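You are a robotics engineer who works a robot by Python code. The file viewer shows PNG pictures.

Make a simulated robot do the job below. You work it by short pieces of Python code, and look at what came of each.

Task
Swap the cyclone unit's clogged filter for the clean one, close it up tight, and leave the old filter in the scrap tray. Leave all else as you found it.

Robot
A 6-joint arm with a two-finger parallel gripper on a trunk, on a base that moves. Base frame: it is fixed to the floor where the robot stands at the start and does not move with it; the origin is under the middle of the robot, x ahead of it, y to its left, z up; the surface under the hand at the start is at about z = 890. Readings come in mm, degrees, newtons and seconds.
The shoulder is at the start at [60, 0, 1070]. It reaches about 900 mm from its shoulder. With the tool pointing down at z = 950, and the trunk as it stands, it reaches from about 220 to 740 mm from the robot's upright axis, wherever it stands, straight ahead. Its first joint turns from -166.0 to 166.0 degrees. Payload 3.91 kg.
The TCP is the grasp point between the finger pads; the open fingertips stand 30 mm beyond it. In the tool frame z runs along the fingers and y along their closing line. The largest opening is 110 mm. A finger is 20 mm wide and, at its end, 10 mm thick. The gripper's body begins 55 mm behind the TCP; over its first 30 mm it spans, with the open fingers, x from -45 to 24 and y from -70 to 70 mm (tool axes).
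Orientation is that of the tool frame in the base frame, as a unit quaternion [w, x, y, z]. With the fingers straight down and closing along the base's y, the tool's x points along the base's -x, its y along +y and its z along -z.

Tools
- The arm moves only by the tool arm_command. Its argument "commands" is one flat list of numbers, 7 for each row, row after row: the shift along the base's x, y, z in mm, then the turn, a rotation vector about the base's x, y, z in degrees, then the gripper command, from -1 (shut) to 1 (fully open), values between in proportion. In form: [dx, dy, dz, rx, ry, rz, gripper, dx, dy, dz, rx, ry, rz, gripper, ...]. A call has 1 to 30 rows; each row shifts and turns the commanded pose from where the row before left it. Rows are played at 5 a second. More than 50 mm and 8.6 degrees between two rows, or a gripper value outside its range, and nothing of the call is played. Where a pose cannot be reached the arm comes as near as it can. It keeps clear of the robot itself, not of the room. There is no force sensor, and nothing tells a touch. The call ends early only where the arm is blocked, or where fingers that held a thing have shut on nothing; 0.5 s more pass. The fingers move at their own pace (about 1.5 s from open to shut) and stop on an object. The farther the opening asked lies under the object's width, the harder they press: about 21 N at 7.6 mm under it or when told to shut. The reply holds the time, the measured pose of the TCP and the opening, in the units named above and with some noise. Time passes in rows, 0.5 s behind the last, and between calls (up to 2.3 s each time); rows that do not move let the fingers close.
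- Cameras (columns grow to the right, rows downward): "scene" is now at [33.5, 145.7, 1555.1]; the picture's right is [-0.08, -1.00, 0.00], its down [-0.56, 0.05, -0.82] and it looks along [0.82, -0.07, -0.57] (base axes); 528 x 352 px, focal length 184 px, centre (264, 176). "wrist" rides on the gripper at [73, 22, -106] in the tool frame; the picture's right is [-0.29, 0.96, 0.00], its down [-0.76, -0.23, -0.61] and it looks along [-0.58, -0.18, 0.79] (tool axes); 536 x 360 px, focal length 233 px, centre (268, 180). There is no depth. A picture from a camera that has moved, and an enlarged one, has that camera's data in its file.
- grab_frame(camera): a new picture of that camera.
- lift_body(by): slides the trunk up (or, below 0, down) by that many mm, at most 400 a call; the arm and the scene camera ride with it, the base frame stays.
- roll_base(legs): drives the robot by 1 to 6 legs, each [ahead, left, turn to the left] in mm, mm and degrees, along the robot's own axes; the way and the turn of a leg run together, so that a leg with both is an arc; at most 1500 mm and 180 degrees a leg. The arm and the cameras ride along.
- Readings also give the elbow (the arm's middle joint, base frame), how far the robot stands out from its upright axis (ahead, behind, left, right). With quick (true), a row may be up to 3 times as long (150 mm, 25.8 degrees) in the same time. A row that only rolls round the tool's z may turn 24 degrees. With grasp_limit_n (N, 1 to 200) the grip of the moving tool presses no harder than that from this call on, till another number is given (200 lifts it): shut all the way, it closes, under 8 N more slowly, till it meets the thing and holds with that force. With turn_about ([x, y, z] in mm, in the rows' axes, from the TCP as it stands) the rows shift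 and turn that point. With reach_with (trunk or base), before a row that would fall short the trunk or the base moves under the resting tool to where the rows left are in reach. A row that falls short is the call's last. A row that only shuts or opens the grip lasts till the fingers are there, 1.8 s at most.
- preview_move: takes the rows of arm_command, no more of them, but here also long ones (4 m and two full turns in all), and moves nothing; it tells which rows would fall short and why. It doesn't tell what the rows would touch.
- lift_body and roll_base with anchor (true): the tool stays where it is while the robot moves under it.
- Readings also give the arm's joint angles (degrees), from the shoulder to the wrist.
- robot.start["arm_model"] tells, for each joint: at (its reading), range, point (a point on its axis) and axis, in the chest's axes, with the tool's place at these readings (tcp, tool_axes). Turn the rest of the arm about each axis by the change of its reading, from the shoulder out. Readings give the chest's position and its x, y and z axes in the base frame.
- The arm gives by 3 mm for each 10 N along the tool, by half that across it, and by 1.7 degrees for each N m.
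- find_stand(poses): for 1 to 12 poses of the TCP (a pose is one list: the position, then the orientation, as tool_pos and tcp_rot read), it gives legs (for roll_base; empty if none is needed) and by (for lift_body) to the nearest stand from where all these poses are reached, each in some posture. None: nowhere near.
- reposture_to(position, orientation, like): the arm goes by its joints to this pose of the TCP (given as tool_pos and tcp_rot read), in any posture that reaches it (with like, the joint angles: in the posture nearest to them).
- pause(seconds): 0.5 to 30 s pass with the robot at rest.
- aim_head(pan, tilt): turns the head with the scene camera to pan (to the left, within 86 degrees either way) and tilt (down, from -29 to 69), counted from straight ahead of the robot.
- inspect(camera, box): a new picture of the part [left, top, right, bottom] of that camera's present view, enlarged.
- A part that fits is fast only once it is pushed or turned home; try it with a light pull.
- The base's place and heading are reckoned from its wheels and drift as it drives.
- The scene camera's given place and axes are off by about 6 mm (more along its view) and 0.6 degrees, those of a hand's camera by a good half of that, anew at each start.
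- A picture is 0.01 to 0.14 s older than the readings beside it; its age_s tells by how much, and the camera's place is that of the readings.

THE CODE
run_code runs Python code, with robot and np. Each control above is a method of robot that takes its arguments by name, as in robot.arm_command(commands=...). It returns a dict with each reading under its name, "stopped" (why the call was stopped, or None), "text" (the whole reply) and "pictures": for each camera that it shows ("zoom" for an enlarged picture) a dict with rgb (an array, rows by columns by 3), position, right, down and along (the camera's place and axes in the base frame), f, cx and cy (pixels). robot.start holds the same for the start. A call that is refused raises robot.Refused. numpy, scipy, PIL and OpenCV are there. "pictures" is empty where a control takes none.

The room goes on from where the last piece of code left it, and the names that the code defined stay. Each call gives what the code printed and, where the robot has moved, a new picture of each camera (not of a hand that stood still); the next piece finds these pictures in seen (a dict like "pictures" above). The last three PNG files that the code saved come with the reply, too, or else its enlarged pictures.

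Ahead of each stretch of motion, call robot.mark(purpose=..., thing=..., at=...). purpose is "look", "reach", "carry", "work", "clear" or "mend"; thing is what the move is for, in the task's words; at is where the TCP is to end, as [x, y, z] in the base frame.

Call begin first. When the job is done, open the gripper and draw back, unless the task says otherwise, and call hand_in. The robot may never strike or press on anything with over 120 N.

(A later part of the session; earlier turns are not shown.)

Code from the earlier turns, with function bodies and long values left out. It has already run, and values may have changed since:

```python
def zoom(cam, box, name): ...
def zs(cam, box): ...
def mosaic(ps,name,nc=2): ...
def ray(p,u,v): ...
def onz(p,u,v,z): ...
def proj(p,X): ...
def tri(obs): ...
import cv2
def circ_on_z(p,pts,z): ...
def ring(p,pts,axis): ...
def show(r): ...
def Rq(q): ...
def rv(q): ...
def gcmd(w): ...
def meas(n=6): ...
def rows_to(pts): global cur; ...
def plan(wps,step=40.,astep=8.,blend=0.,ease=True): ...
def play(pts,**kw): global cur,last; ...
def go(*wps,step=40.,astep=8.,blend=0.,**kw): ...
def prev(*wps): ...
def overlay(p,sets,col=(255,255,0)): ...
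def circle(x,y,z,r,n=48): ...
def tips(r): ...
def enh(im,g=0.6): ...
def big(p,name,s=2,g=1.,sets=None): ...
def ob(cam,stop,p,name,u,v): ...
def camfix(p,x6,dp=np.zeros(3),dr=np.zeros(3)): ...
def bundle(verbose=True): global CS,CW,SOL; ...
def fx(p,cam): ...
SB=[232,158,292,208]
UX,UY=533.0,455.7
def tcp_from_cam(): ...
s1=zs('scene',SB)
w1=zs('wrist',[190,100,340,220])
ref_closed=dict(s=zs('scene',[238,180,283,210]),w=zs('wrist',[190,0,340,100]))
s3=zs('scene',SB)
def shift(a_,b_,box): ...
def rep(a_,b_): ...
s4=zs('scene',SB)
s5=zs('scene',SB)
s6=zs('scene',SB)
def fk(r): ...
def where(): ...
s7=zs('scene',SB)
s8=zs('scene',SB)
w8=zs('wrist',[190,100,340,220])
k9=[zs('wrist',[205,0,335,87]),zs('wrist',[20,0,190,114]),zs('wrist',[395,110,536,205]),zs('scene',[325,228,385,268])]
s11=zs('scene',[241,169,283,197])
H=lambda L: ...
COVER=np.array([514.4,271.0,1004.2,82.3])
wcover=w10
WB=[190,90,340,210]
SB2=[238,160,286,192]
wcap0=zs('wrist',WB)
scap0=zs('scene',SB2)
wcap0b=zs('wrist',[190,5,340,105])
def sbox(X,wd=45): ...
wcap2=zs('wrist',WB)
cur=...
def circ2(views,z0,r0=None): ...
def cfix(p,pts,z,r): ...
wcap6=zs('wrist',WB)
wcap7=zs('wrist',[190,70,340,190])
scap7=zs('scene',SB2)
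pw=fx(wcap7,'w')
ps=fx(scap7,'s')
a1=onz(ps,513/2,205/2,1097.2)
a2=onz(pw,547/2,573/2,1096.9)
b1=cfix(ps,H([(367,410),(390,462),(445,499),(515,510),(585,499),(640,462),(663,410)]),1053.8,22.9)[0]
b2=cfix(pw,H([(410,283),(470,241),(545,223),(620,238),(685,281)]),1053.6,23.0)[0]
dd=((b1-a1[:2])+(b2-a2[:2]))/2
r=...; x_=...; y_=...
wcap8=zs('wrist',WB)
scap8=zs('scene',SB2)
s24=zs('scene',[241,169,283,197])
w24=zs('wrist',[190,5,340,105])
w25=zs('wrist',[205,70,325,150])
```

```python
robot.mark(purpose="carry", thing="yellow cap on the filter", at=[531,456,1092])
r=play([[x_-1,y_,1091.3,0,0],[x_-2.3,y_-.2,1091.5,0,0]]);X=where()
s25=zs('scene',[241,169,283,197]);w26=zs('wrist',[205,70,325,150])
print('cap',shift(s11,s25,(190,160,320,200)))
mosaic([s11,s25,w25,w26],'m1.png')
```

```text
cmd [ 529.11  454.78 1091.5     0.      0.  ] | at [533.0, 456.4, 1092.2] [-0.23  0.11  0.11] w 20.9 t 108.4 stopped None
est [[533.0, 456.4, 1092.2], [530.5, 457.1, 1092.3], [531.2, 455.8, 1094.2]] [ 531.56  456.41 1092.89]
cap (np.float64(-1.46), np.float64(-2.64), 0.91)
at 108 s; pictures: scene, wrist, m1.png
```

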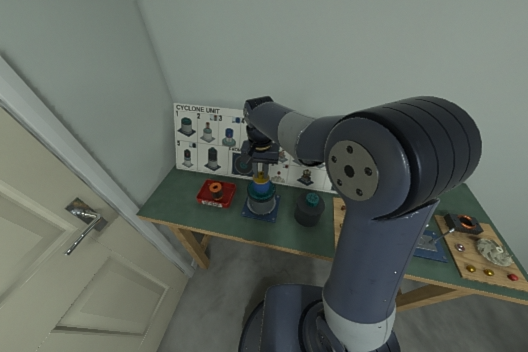

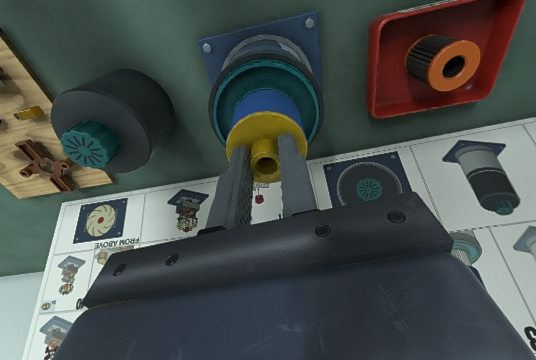

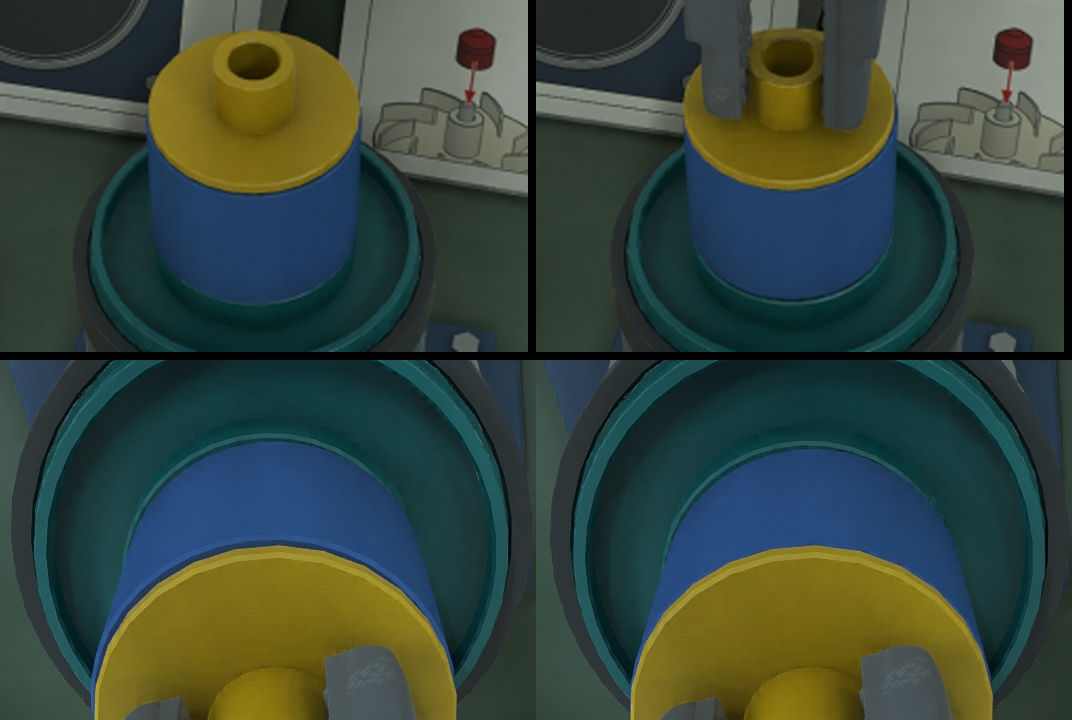

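```python
robot.mark(purpose="clear", thing="yellow cap on the filter", at=[531,456,1092])
r=play([[x_-3.2,y_-.6,1090.5,0,0],[x_-3.2,y_-.6,1090.5,0,0],[x_-3.2,y_-.6,1090.5,0,36]]);cur[:3]=where()
s26=zs('scene',[241,169,283,197]);w27=zs('wrist',[205,70,325,150])
print('cap',shift(s11,s26,(190,160,320,200)))
w28=zs('wrist',[50,110,140,170]);s27=zs('scene',[290,188,335,218])
mosaic([s11,s26,w28,s27],'m1.png')
```

```text
cmd [ 528.21  454.38 1090.5     0.     36.  ] | at [530.6, 456.1, 1091.0] [-0.11  0.    0.11] w 35.8 t 109.3 stopped None
est [[530.6, 456.1, 1091.0], [531.3, 455.6, 1090.4], [529.3, 455.6, 1092.0]] [ 530.42  455.77 1091.13]
cap (np.float64(-0.66), np.float64(0.25), 0.931)
at 109 s; pictures: scene, wrist, m1.png
```

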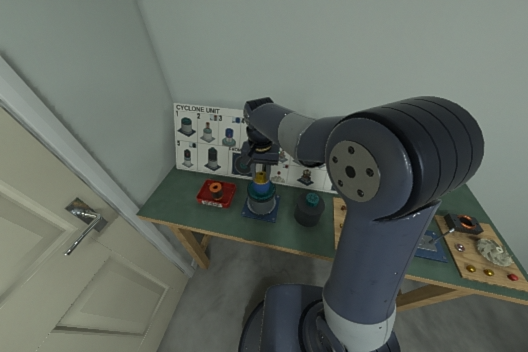

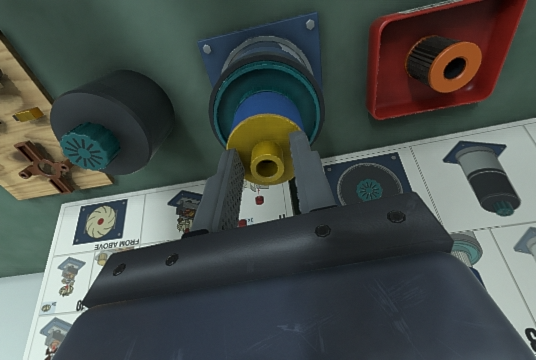

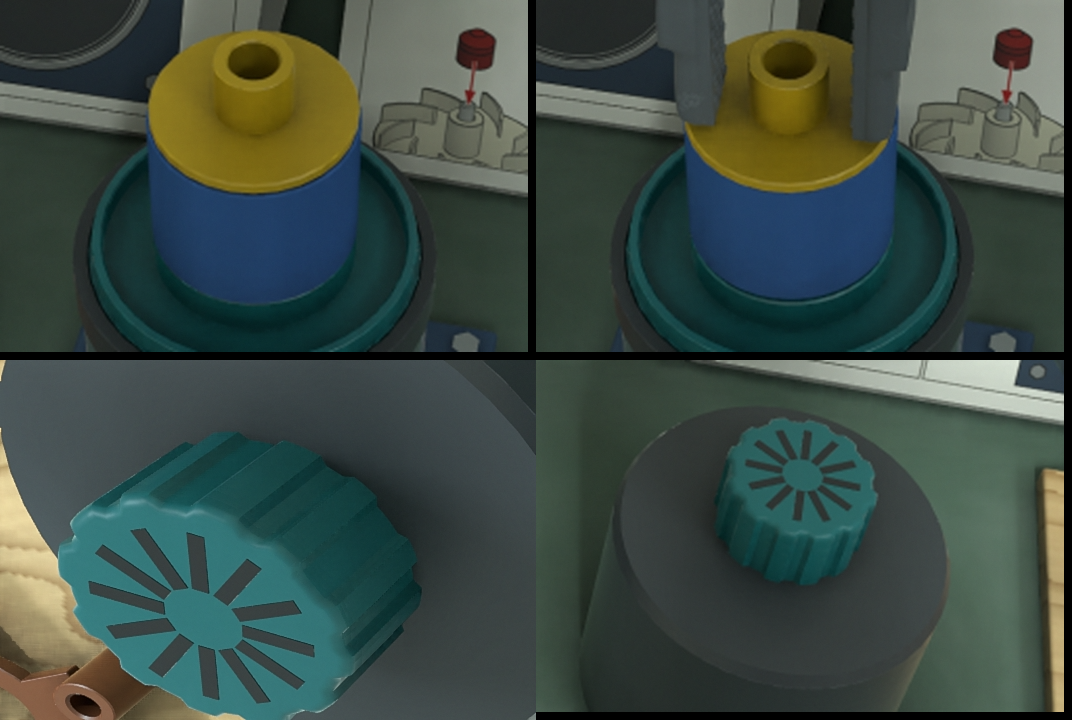

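```python
print(onz(fx(s27,'s'),802-536,475-360,998),onz(fx(w28,'w'),204,618-360,998))
robot.mark(purpose="reach", thing="cyclone unit's cover", at=[float(v) for v in COVER[:3]])
r=go([*cur[:2],1112,2,40],[cur[0],cur[1]-2,1135,12,48],[COVER[0],COVER[1],1120,60,62],[COVER[0],COVER[1],1040,82,62],blend=[0,20,55],step=38,astep=8.5);where()
w29=zs('wrist',[190,70,340,190]);s28=zs('scene',[241,169,283,197])
mosaic([w29,s28],'m1.png');print('cap',shift(s11,s28,(190,160,320,200)))
```

```text
[515.82 270.85 998.  ] [516.45 269.39 998.  ]
cmd [ 514.4  271.  1040.    82.    62. ] | at [516.2, 267.9, 1039.6] [ 0.   -0.25 82.46] w 62.2 t 112.0 stopped None
est [[516.2, 267.9, 1039.6], [515.6, 268.6, 1037.1], [515.0, 267.6, 1039.5]] [ 515.59  268.05 1038.71]
cap (np.float64(-2.41), np.float64(-0.02), 0.983)
at 112 s; pictures: scene, wrist, m1.png
```

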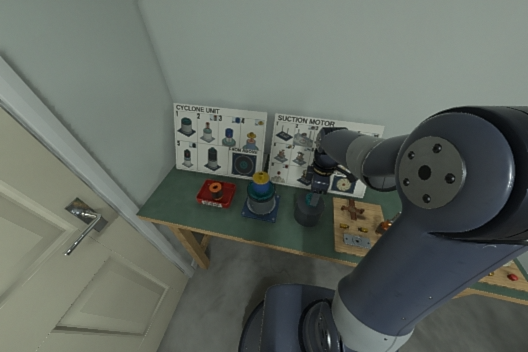

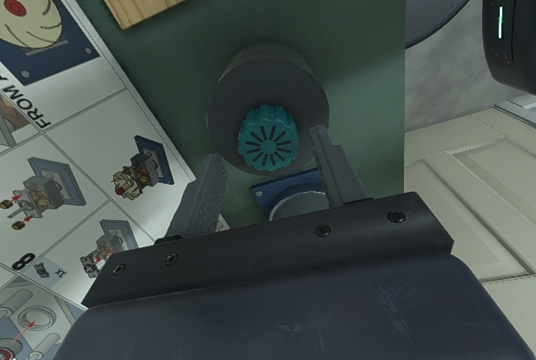

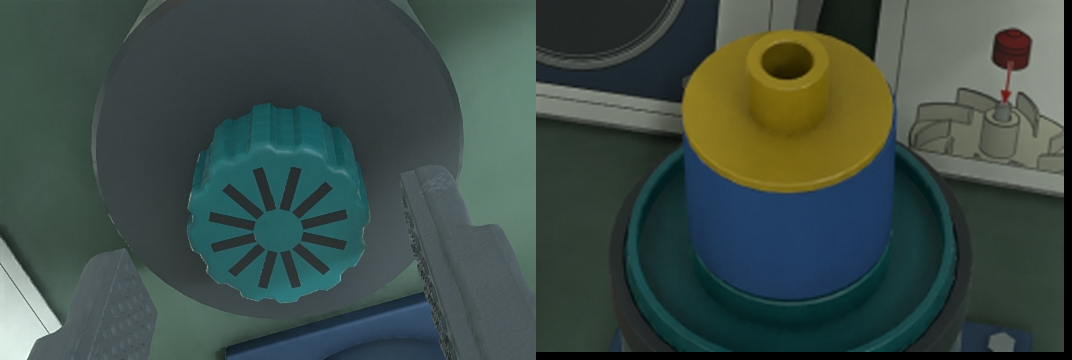

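```python
T,_=tcp_from_cam();X=onz(fx(w29,'w'),278,230,998);print(X,T)
cur[:3]=[515.6,268.2,1038.7]
r=go([514.4,271,1028,82,60],[514.4,271,1005,82,55],step=16,blend=5);where()
w30=zs('wrist',[190,100,340,220]);mosaic([wcover,w30],'m1.png');print(shift(wcover,w30,(190,145,345,285)))
```

```text
[514.19 269.87 998.  ] [ 515.58  268.63 1037.05]
cmd [ 514.4  271.  1005.    82.    55. ] | at [511.8, 271.8, 1006.6] [ 0.    0.   82.46] w 55.6 t 113.0 stopped None
est [[511.8, 271.8, 1006.6], [512.1, 272.3, 1004.1], [512.1, 271.1, 1007.2]] [ 512.    271.74 1005.96]
(np.float64(-9.98), np.float64(-4.18), 0.949)
at 113 s; pictures: scene, wrist, m1.png
```

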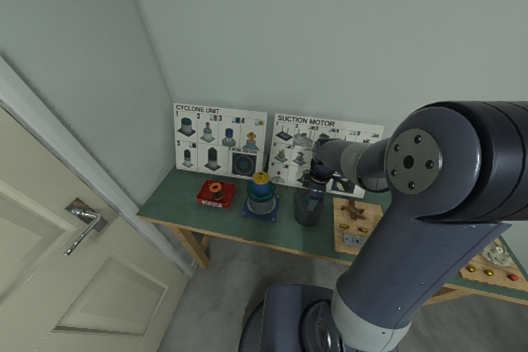

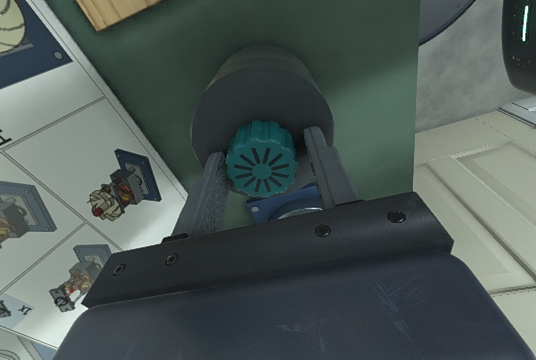

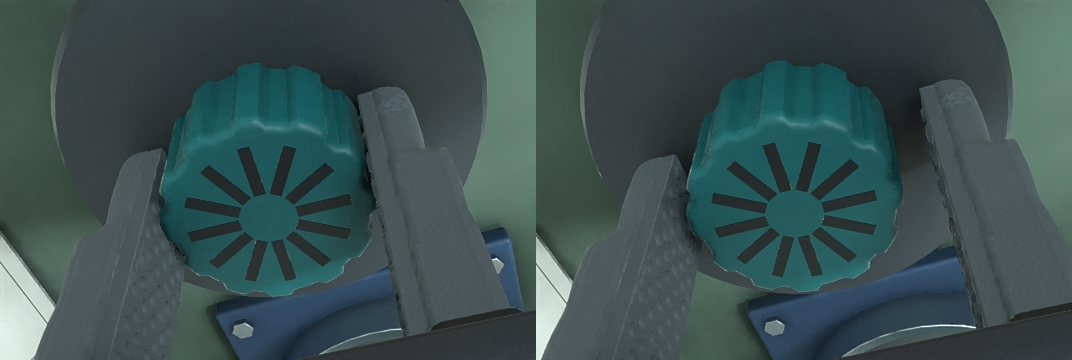

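```python
r=play([[516.3,270.7,1004,82,52],[516.3,270.7,1004,82,0]]);cur[:3]=where();CV0=cur[:3].copy()
w31=zs('wrist',[190,100,340,220]);print(shift(wcover,w31,(190,145,345,285)))
robot.mark(purpose="carry", thing="cyclone unit's cover", at=[UX,UY,1124])
if 42<r['grip_width']<46:
    r=go([*cur[:2],1018,82,0],[*cur[:2],1240,130,0],[UX,UY,1243,172,0],[UX,UY,1140,198,0],blend=[0,60,28],step=38,astep=8.5);where();print(r['joint angles'])
w32=zs('wrist',[205,0,335,87]);s29=zs('scene',SB);w33=zs('wrist',[190,100,340,220])
mosaic([k9[0],w32,s8,s29],'m1.png');print(shift(w8,w33,(190,145,345,285)));rep(s8,s29)
```

```text
cmd [ 516.3  270.7 1004.    82.     0. ] | at [515.5, 272.5, 1003.5] [ 0.13  0.   82.46] w 43.9 t 114.1 stopped None
est [[515.5, 272.5, 1003.5], [514.7, 272.8, 1003.7], [514.7, 270.5, 1005.7]] [ 514.94  271.94 1004.3 ]
(np.float64(-0.83), np.float64(-3.55), 0.957)
cmd [ 533.   455.7 1140.   198.     0. ] | at [531.2, 455.6, 1141.1] [   0.16   -0.49 -161.58] w 43.9 t 117.8 stopped None
est [[531.2, 455.6, 1141.1], [531.4, 456.5, 1140.6], [531.5, 455.7, 1142.6]] [ 531.37  455.95 1141.42]
[-31.9, 23.3, 0.0, 73.4, -0.2, 83.2, -166.9]
(np.float64(-0.64), np.float64(-3.76), 0.952)
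top edge (np.float64(-2.42), np.float64(-14.83), 0.951) seam (np.float64(0.05), np.float64(0.15), 0.87) bolt (np.float64(0.01), np.float64(0.03), 0.996)
at 118 s; pictures: scene, wrist, m1.png
```

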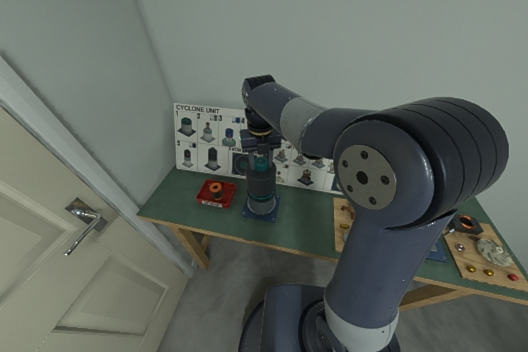

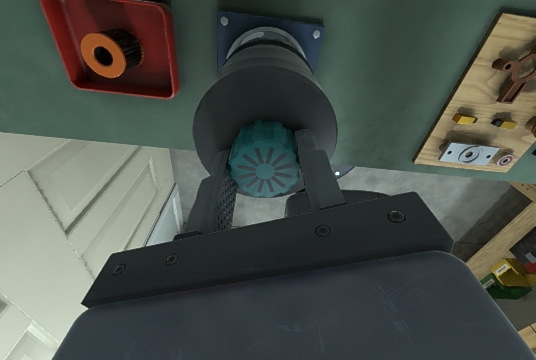

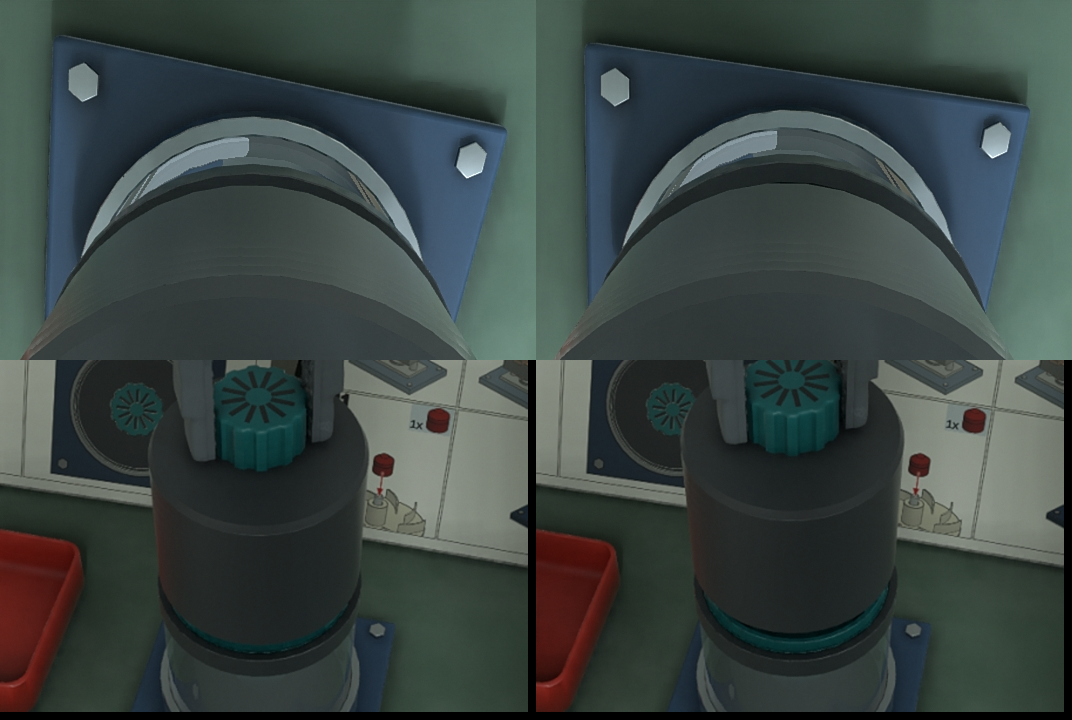

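```python
w34=zs('wrist',[215,20,315,87]);s30=zs('scene',[241,182,283,210])
big(w34,'a.png',g=.6);big(s30,'b.png',g=.6)
```

```text
at 118 s; pictures: a.png, b.png
```

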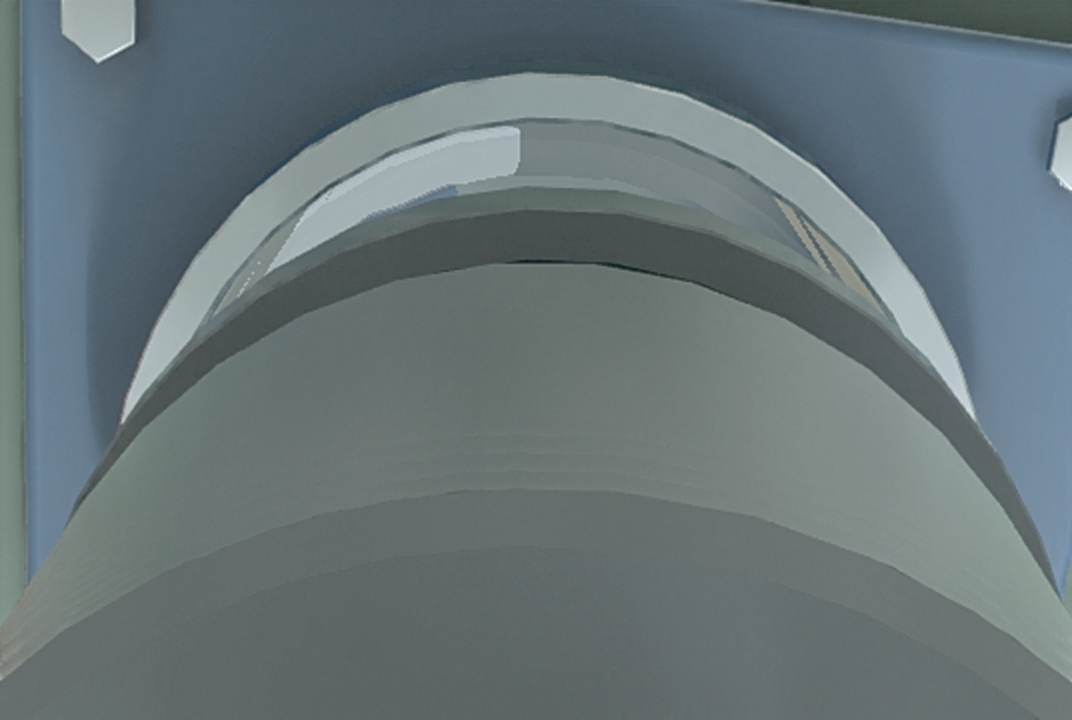

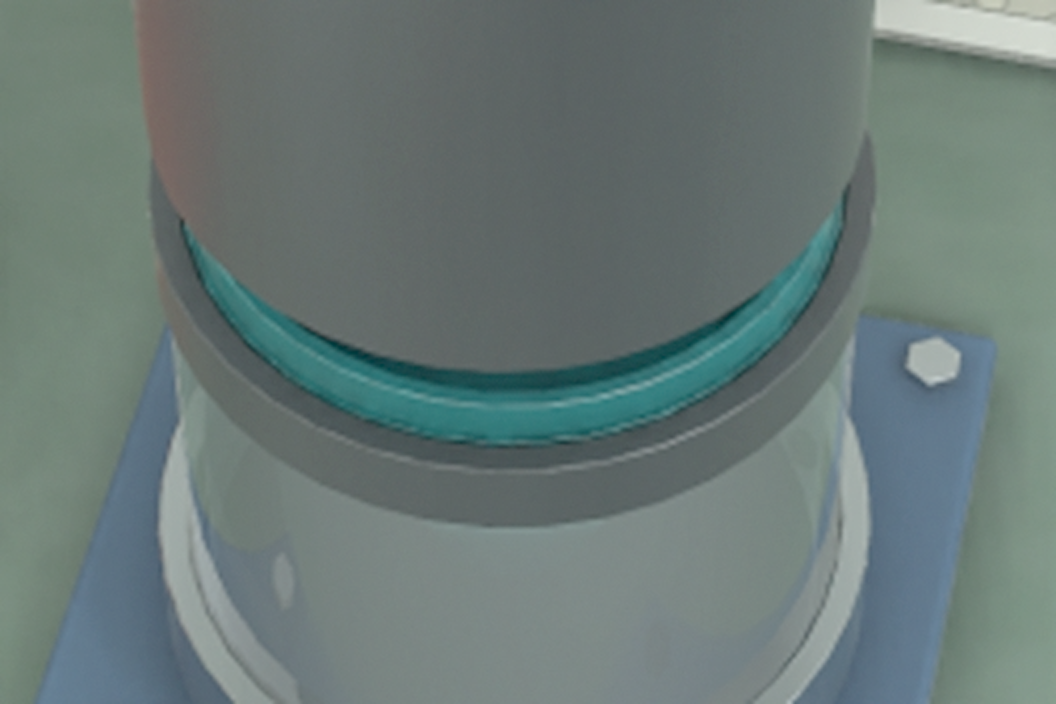

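```python
pw=fx(w34,'w');ps=fx(s30,'s')
rimw=H([(125,425),(185,352),(250,295),(345,247),(440,220),(540,209),(640,217),(730,243),(830,290),(910,350),(975,425)])
rims=H([(165,260),(205,340),(280,410),(390,457),(510,471),(630,457),(740,410),(820,335),(860,260)])
covw=H([(90,490),(150,420),(222,363),(305,313),(400,279),(500,263),(600,264),(697,285),(790,323),(870,373),(945,435),(1000,500)])
covs=H([(155,160),(182,218),(240,285),(320,335),(410,363),(510,373),(610,362),(700,331),(780,277),(835,210)])
R1=circ2([(pw,rimw),(ps,rims)],994);R2=circ2([(pw,covw),(ps,covs)],1015);print(R1,R2,R2[0]-R1[0])
```

```text
(array([533.37, 455.68, 993.4 ,  52.76]), 0.55) (array([ 533.05,  456.34, 1015.69,   51.67]), 0.39) [-0.32  0.66 22.29 -1.08]
at 118 s; pictures: none, as the robot has not moved
```

```python
cur[:3]=[531.6,456.0,1141.4];x_,y_=532.1,455.4
r=play([[x_,y_,z,198,0] for z in (1137,1132,1128,1124.5,1121.5)]);X=where()
s31=zs('scene',SB);w35=zs('wrist',[190,100,340,220]);rep(s1,s31);print(shift(w33,w35,(190,145,345,285)))
mosaic([s7,s31,w33,w35],'m1.png')
```

```text
cmd [ 532.1  455.4 1121.5  198.     0. ] | at [531.5, 456.2, 1124.2] [   0.16   -0.33 -161.7 ] w 43.9 t 118.9 stopped None
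est [[531.5, 456.2, 1124.2], [532.1, 454.7, 1124.6], [531.5, 454.7, 1126.3]] [ 531.7   455.22 1125.03]
top edge (np.float64(-1.09), np.float64(-7.44), 0.942) seam (np.float64(0.06), np.float64(-0.72), 0.881) bolt (np.float64(-0.57), np.float64(-0.13), 0.98)
(np.float64(0.44), np.float64(-0.44), 0.944)
at 119 s; pictures: scene, wrist, m1.png
```

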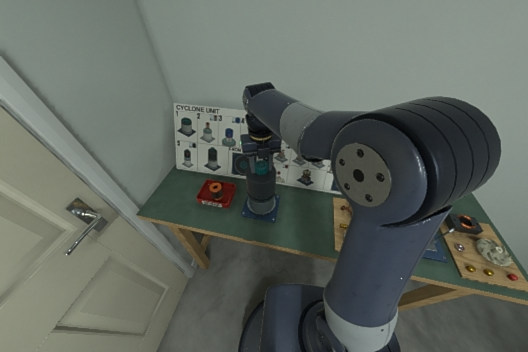

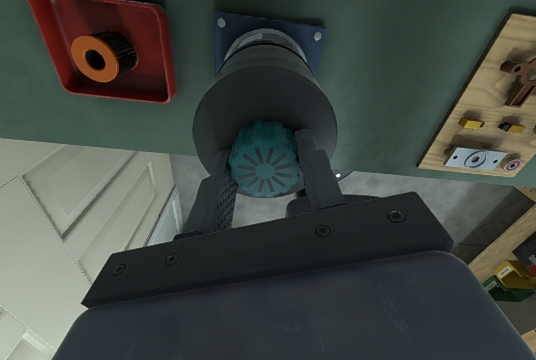

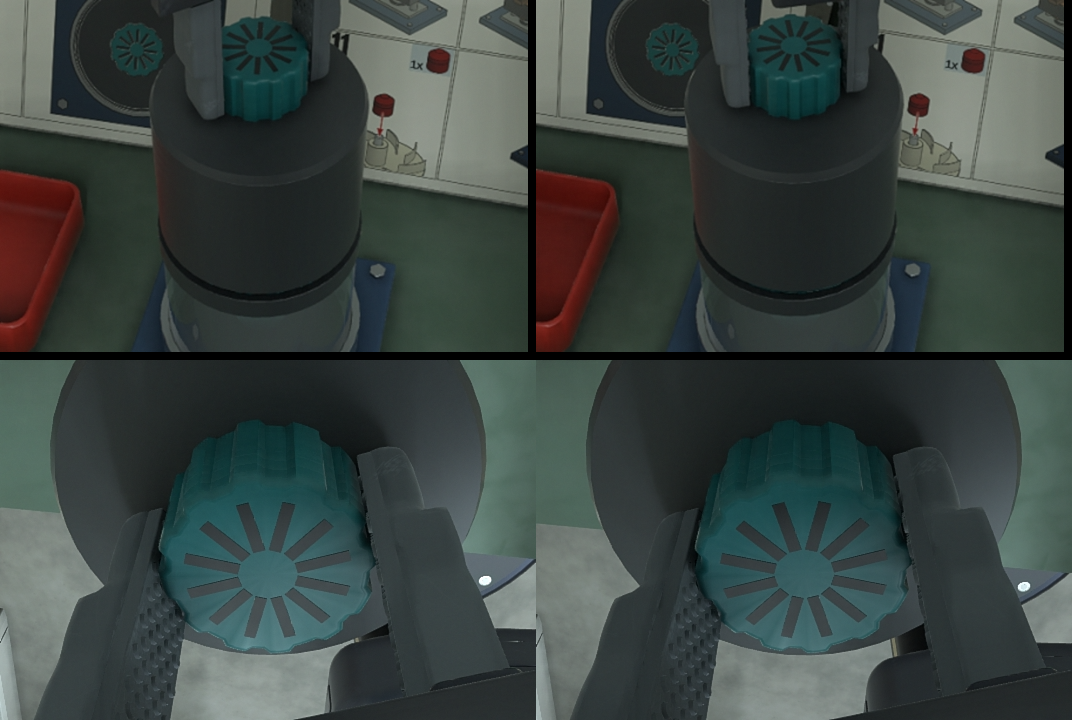

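```python
robot.mark(purpose="work", thing="cyclone unit's cover", at=[UX,UY,1121])
def height():
    s=zs('scene',SB);a_=shift(s1,s,(180,150,340,205));b_=shift(s1,s,(364,255,400,290));print('top',a_,'bolt',b_,'px above shut',round(b_[1]-a_[1],2));return b_[1]-a_[1],s
r=go([x_+.6,y_,1120.5,78,0],astep=8.5);where();hh,s32=height()
if hh<6.5 and not r['stopped']:
    r=go([x_+.6,y_,1119,-132,0],astep=8.5);where();hh,s32=height()
print(r['joint angles'])
w36=zs('wrist',[190,100,340,220]);mosaic([s31,s32,w35,w36],'m1.png')
```

```text
cmd [ 532.7  455.4 1120.5   78.     0. ] | at [534.4, 457.0, 1125.1] [-0.12  0.12 78.55] w 43.9 t 122.5 stopped None
est [[534.4, 457.0, 1125.1], [533.3, 457.3, 1123.4], [533.1, 456.1, 1124.4]] [ 533.59  456.78 1124.31]
top (np.float64(-0.92), np.float64(-5.46), 0.929) bolt (np.float64(-0.16), np.float64(-0.09), 0.992) px above shut 5.37
cmd [ 532.7  455.4 1119.  -132.     0. ] | at [533.3, 454.8, 1121.2] [  -0.29   -0.29 -131.48] w 43.9 t 128.0 stopped None
est [[533.3, 454.8, 1121.2], [531.6, 455.2, 1121.2], [531.7, 454.5, 1120.9]] [ 532.2   454.85 1121.11]
top (np.float64(-2.36), np.float64(-2.6), 0.937) bolt (np.float64(-1.13), np.float64(-0.3), 0.98) px above shut 2.3
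[-31.8, 24.3, 0.0, 75.6, -0.2, 80.3, 162.9]
at 128 s; pictures: scene, wrist, m1.png
```

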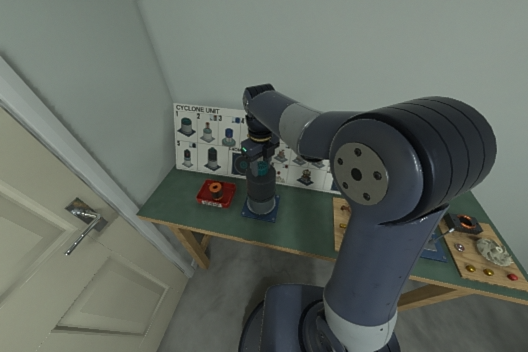

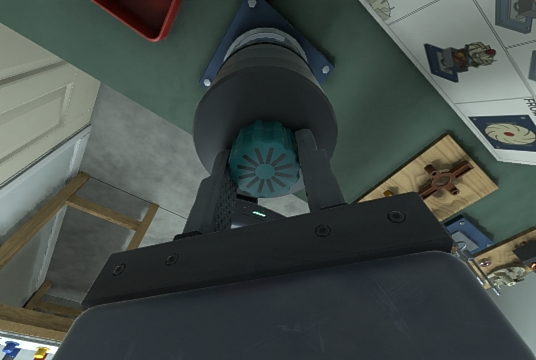

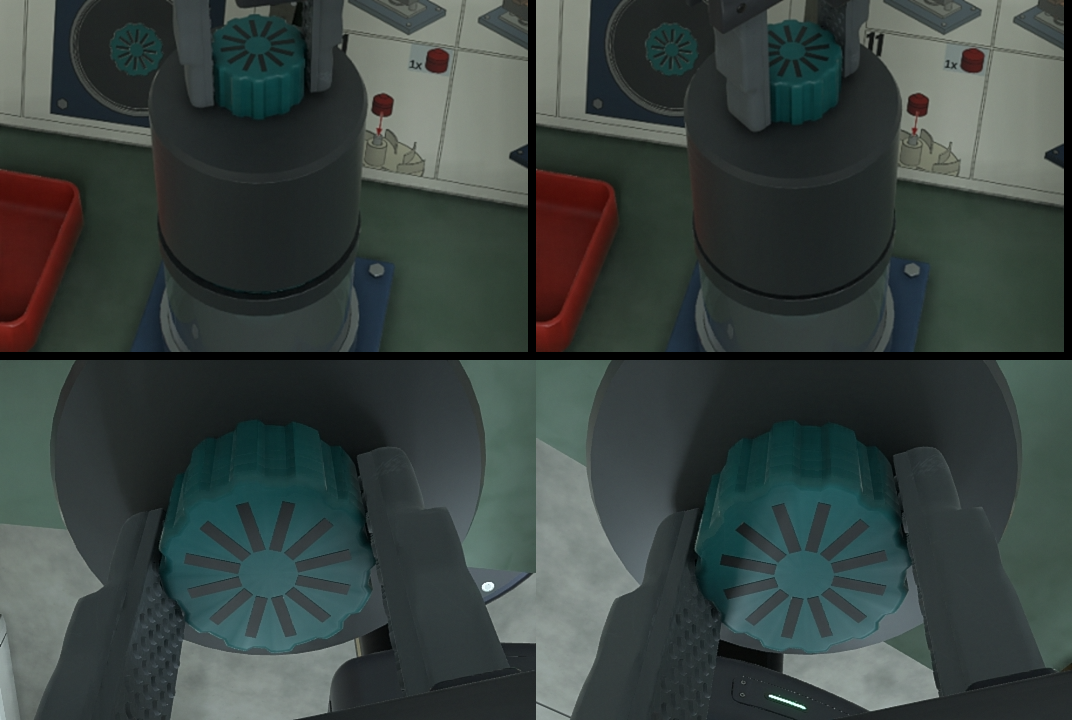

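```python
x_+=.6
pts=[[x_,y_,1120.8,-132,0],[x_,y_,1120.8,-132,60]]+[[x_,y_,1120.8,-132+a_,60] for a_ in np.linspace(0,210,11)[1:]]
r=play(pts);X=where()
w37=zs('wrist',[190,100,340,220]);print(shift(w1,w37,(190,145,345,285)))
cur[:3]=X*.7+cur[:3]*.3
r=play([[UX,UY,1121.5,78,0]]);X=where()
w38=zs('wrist',[190,100,340,220]);print(shift(w1,w38,(190,145,345,285)))
r=go([UX,UY,1119.5,-52,0],astep=8.5);where();hh,s33=height()
w39=zs('wrist',[190,100,340,220]);mosaic([w37,s33,w38,w39],'m1.png')
```

```text
cmd [ 532.7  455.4 1120.8   78.    60. ] | at [533.1, 457.9, 1121.3] [ 0.    0.12 78.64] w 59.6 t 131.2 stopped None
est [[533.1, 457.9, 1121.3], [532.7, 457.5, 1119.7], [532.9, 457.5, 1119.9]] [ 532.91  457.62 1120.29]
(np.float64(-6.88), np.float64(6.78), 0.795)
cmd [ 533.   455.7 1121.5   78.     0. ] | at [533.8, 456.5, 1122.6] [ 0.    0.   78.55] w 44.0 t 132.1 stopped None
est [[533.8, 456.5, 1122.6], [535.2, 457.2, 1121.8], [533.4, 456.7, 1121.3]] [ 534.15  456.79 1121.91]
(np.float64(-2.21), np.float64(3.87), 0.823)
cmd [ 533.   455.7 1119.5  -52.     0. ] | at [533.4, 454.2, 1119.4] [  0.    -0.24 -50.93] w 44.0 t 135.8 stopped None
est [[533.4, 454.2, 1119.4], [532.9, 454.3, 1120.6], [534.1, 455.5, 1120.1]] [ 533.48  454.67 1120.04]
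top (np.float64(-0.66), np.float64(-2.63), 0.947) bolt (np.float64(-0.61), np.float64(-0.17), 0.981) px above shut 2.46
at 136 s; pictures: scene, wrist, m1.png
```

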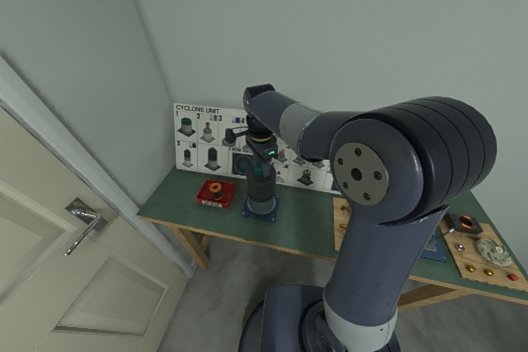

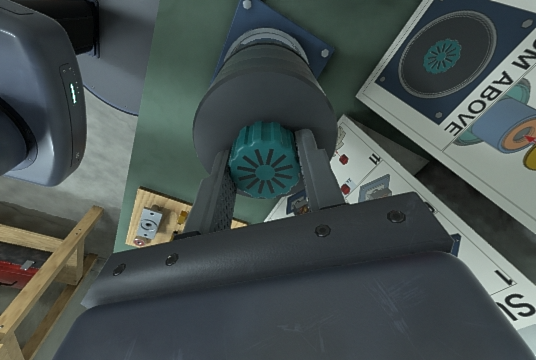

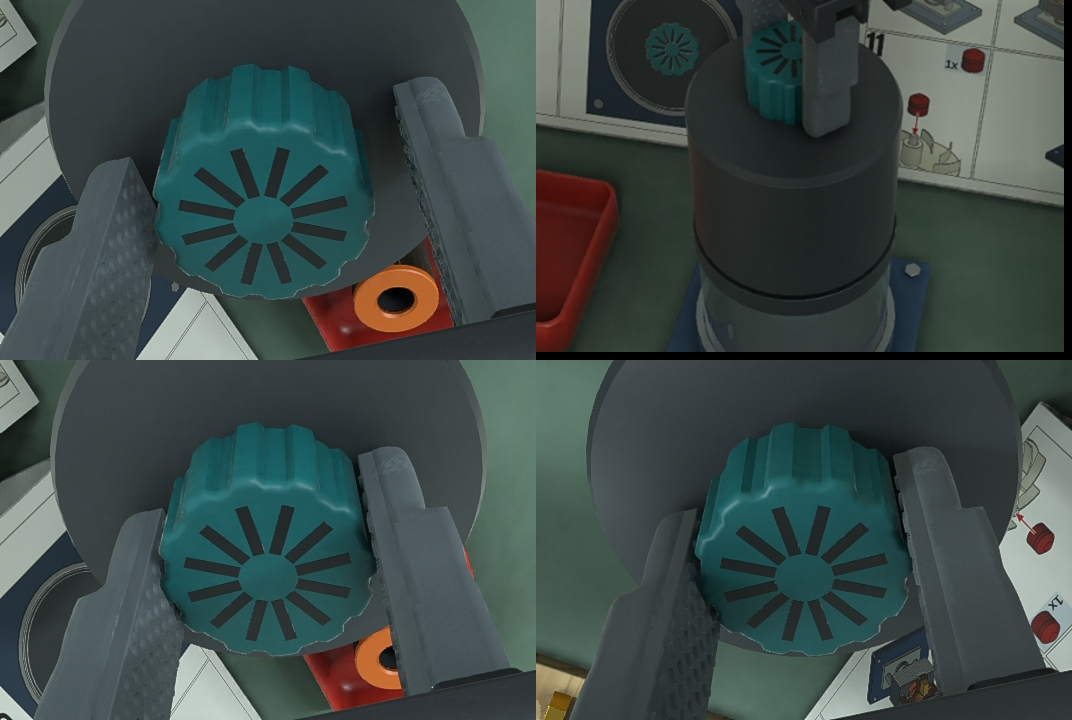

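```python
s34=zs('scene',[238,180,283,210])
def crop(p,b_,s=3,g=.6): return cv2.resize(enh(p['rgb'][b_[1]:b_[3],b_[0]:b_[2]],g),None,fx=s,fy=s,interpolation=cv2.INTER_CUBIC)
mosaic([crop(s,(225,170,295,325),2) for s in (s1,s3,s4,s5,s7,s31,s32,s33)],'m1.png',nc=8)
mosaic([enh(ref_closed['s']['rgb']),enh(s34['rgb'])],'m2.png')
def prof(s):
    G=cv2.cvtColor(s['rgb'],cv2.COLOR_RGB2GRAY).astype(float)
    v=G[280:312,250:272].mean(1);top=v[:6].mean();i=v.argmin();bot=v[i+5:i+9].mean()
    return round(float(np.clip(1-v[4:i+5]/np.r_[np.full(i-4,top),np.full(5,bot)],0,1).sum()),2),(v[8:24]/top).round(2)
for n,s in dict(s1=s1,s3=s3,s4=s4,s5=s5,s6=s6,s7=s7,s31=s31,s32=s32,s33=s33).items(): print(n,*prof(s))
mosaic([crop(s,(235,30,285,80),3) for s in (s1,s3,s5,s7,s31,s32,s33)],'m3.png',nc=7)
```

```text
s1 1.38 [1.01 1.01 0.99 1.   0.99 0.98 0.99 1.   0.97 0.75 0.37 0.58 1.14 1.28
 1.04 0.99]
s3 1.8 [0.99 1.   0.99 1.   0.99 0.98 0.98 1.02 0.93 0.5  0.28 0.55 1.1  1.25
 1.04 0.99]
s4 1.84 [1.   1.   1.   1.   0.99 0.99 1.02 1.01 0.82 0.45 0.36 0.54 1.01 1.24
 1.08 0.98]
s5 2.98 [1.01 1.   0.99 1.   1.   1.03 0.93 0.64 0.36 0.35 0.35 0.44 0.93 1.26
 1.15 0.97]
s6 3.35 [1.   1.   1.   0.99 1.   1.03 0.85 0.49 0.28 0.29 0.28 0.56 1.13 1.28
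 1.05 0.99]
s7 4.16 [1.   1.   1.   1.   1.02 0.76 0.42 0.29 0.36 0.4  0.38 0.34 0.75 1.22
 1.27 1.  ]
s31 4.14 [0.99 1.   0.99 0.82 0.77 0.5  0.32 0.39 0.42 0.41 0.41 0.78 1.29 1.28
 1.   0.98]
s32 2.57 [1.   1.01 1.   0.99 1.   1.02 0.93 0.65 0.37 0.31 0.36 0.84 1.26 1.24
 0.99 1.01]
s33 2.8 [1.   1.   1.   0.99 1.   1.02 0.94 0.64 0.34 0.27 0.28 0.71 1.23 1.26
 0.97 0.98]
at 136 s; pictures: m1.png, m2.png, m3.png
```

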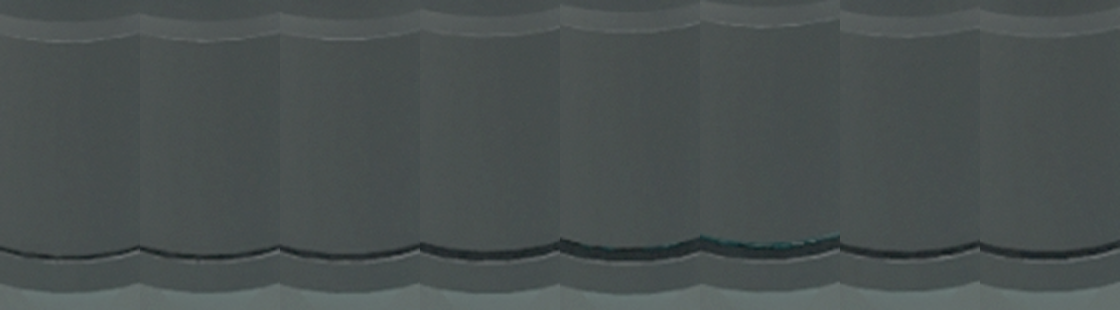

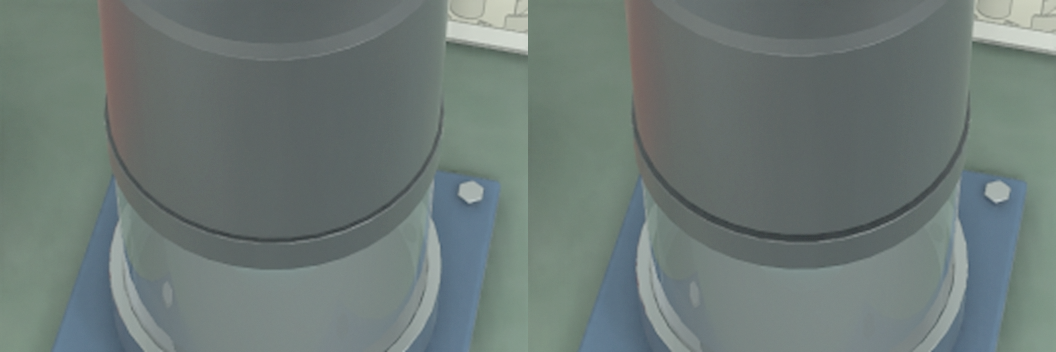

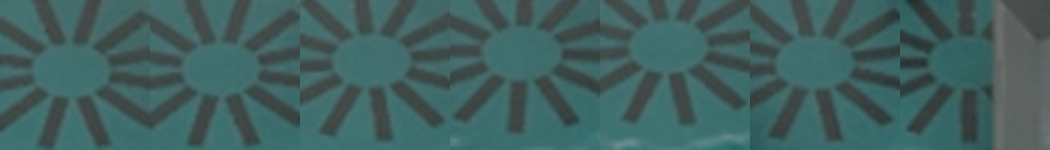

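```python
mosaic([crop(w,(40,0,500,310),1.5,.55) for w in (w36,w37,w38,w39)],'m1.png')
print('36->38',shift(w36,w38,(190,145,345,285)),'38->39',shift(w38,w39,(190,145,345,285)),'37->38',shift(w37,w38,(190,145,345,285)))
print('bg 37->38',shift(w37,w38,(2,15,45,80)),shift(w37,w38,(335,290,385,335)))
w40=zs('wrist',[205,0,335,87]);big(w40,'a.png',g=.6)
```

```text
36->38 (np.float64(-0.08), np.float64(2.9), 0.534) 38->39 (np.float64(0.16), np.float64(0.28), 0.899) 37->38 (np.float64(4.7), np.float64(-3.0), 0.933)
bg 37->38 (np.float64(2.51), np.float64(-1.15), 0.986) (np.float64(1.56), np.float64(-2.64), 0.985)
at 136 s; pictures: m1.png, a.png
```

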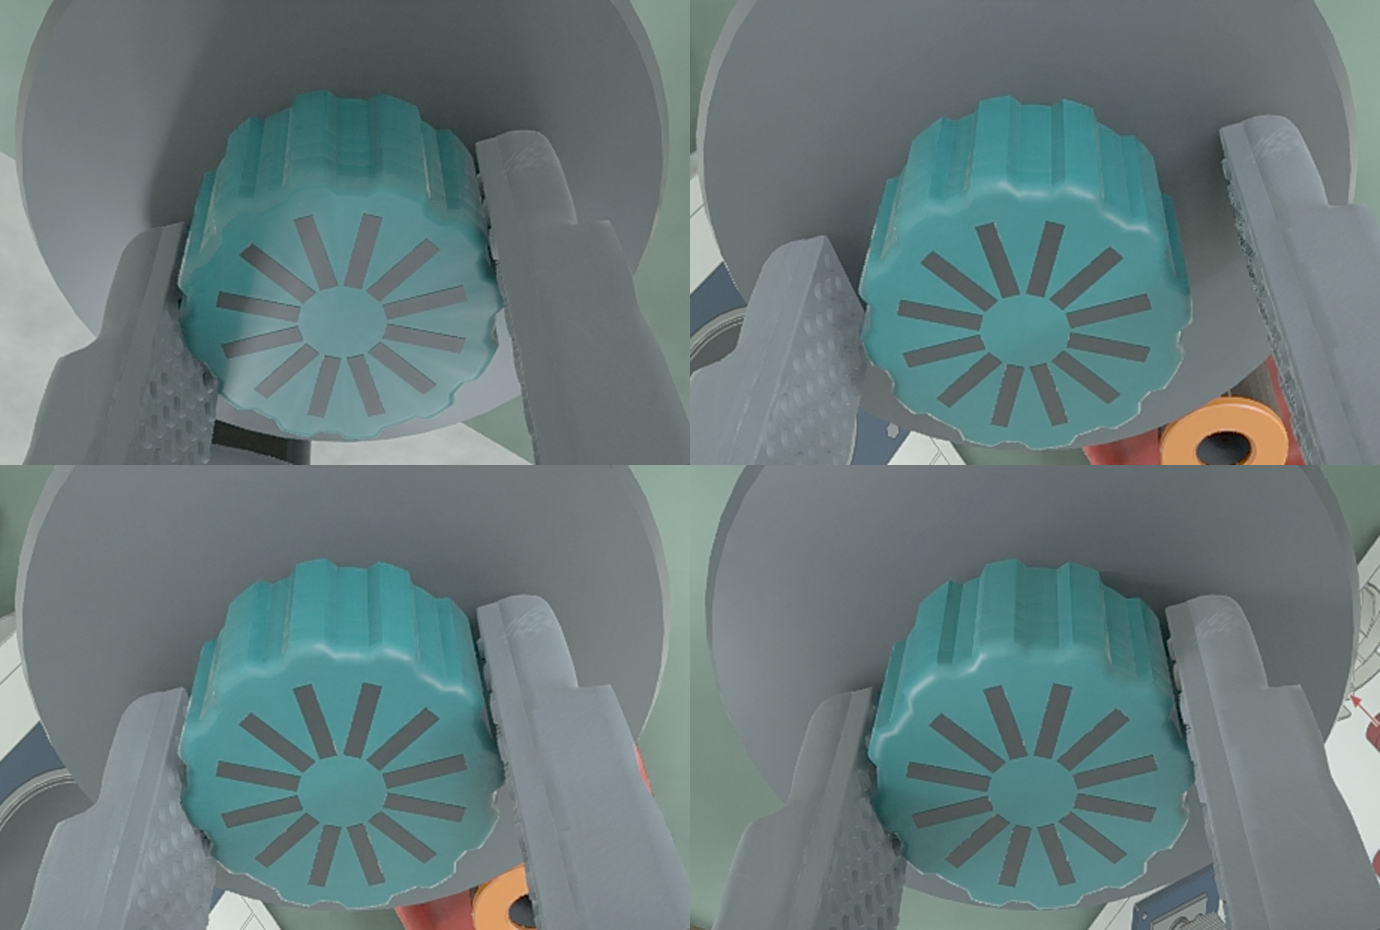

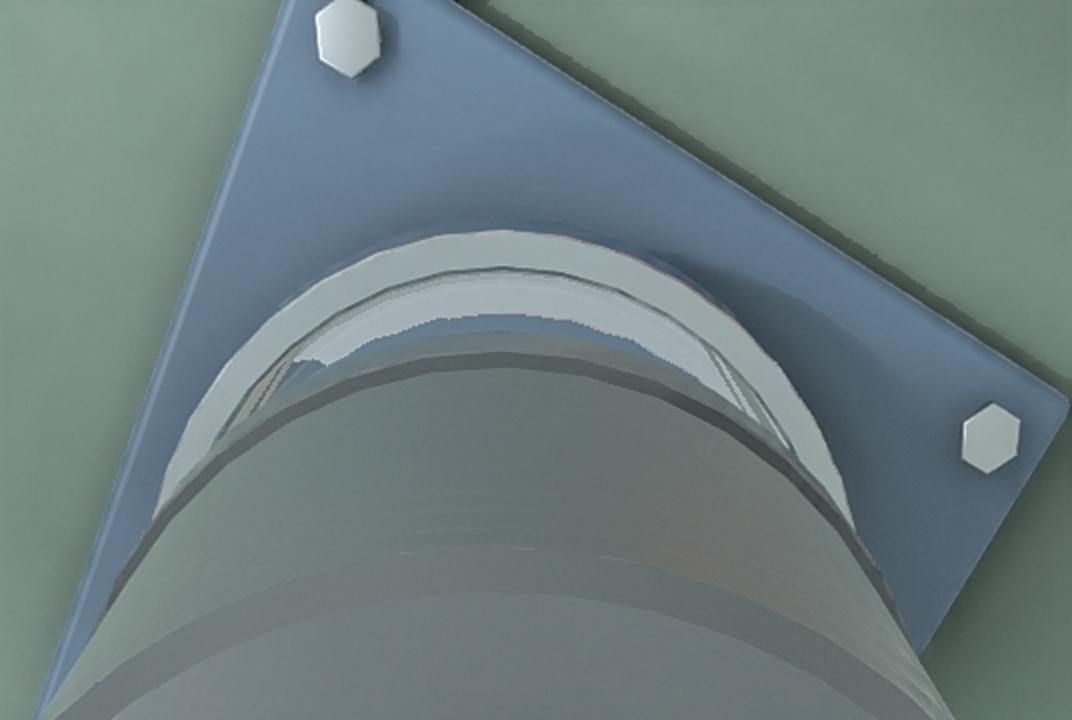

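```python
robot.mark(purpose="work", thing="cyclone unit's cover", at=[UX,UY,1118.5])
r=play([[UX,UY,z,-52,0] for z in (1117,1114.5,1112.5)]);where();hh,s35=height();print(prof(s35))
w41=zs('wrist',[190,100,340,220]);print(shift(w39,w41,(190,145,345,285)))
s36=zs('scene',[238,180,283,210])
mosaic([enh(ref_closed['s']['rgb']),enh(s36['rgb'])],'m2.png')
mosaic([crop(s,(225,170,295,325),2) for s in (s1,s33,s35)],'m1.png',nc=3)
```

```text
cmd [ 533.   455.7 1112.5  -52.     0. ] | at [533.4, 454.1, 1119.4] [  0.    -0.24 -50.93] w 44.0 t 136.6 stopped None
est [[533.4, 454.1, 1119.4], [532.9, 454.2, 1120.5], [534.2, 454.8, 1120.9]] [ 533.51  454.39 1120.25]
top (np.float64(-0.3), np.float64(-2.79), 0.953) bolt (np.float64(-0.42), np.float64(-0.12), 0.98) px above shut 2.67
(2.85, array([1.01, 1.  , 0.99, 0.99, 1.  , 1.03, 0.9 , 0.57, 0.32, 0.28, 0.32,
       0.77, 1.25, 1.22, 0.97, 0.98]))
(np.float64(0.04), np.float64(0.02), 0.991)
at 137 s; pictures: scene, wrist, m2.png, m1.png
```

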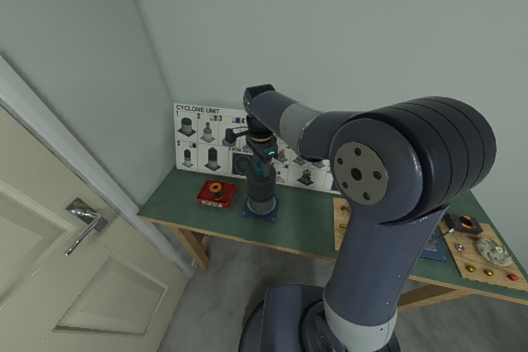

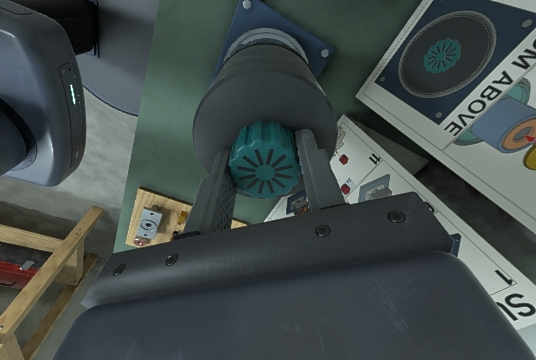

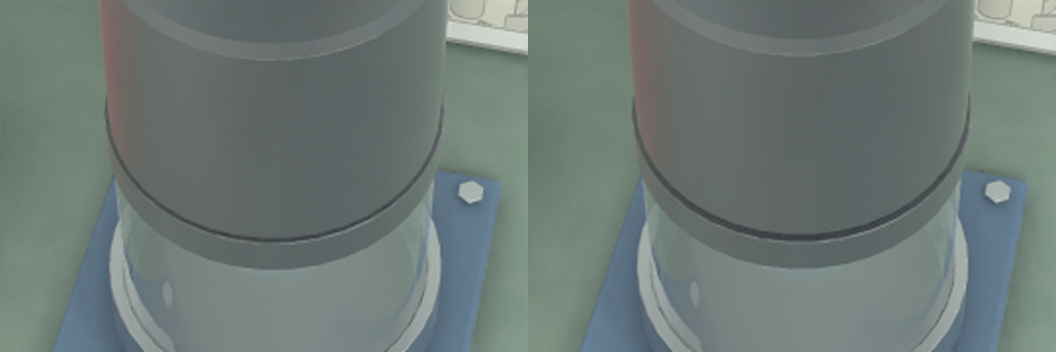

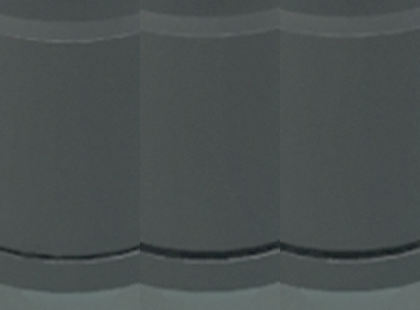

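```python
r=go([UX,UY,1116.3,-62,0],[UX,UY,1115.8,-97,0],astep=7);where();hh,s37=height();print(prof(s37))
w42=zs('wrist',[190,100,340,220]);print(shift(w39,w42,(190,145,345,285)))
mosaic([crop(s,(225,170,295,325),2) for s in (s1,s35,s37)],'m1.png',nc=3);mosaic([w41,w42],'m2.png')
```

```text
cmd [ 533.   455.7 1115.8  -97.     0. ] | at [532.8, 454.4, 1120.5] [ -0.13  -0.26 -96.08] w 44.0 t 138.5 stopped None
est [[532.8, 454.4, 1120.5], [531.9, 455.2, 1119.9], [533.4, 454.4, 1120.2]] [ 532.71  454.66 1120.19]
top (np.float64(-1.67), np.float64(-1.99), 0.939) bolt (np.float64(-0.78), np.float64(-0.2), 0.986) px above shut 1.79
(2.39, array([1.  , 1.  , 0.99, 0.98, 0.98, 0.99, 1.02, 0.84, 0.45, 0.3 , 0.32,
       0.75, 1.26, 1.25, 0.97, 0.97]))
(np.float64(-0.01), np.float64(-0.33), 0.636)
at 139 s; pictures: scene, wrist, m1.png, m2.png
```

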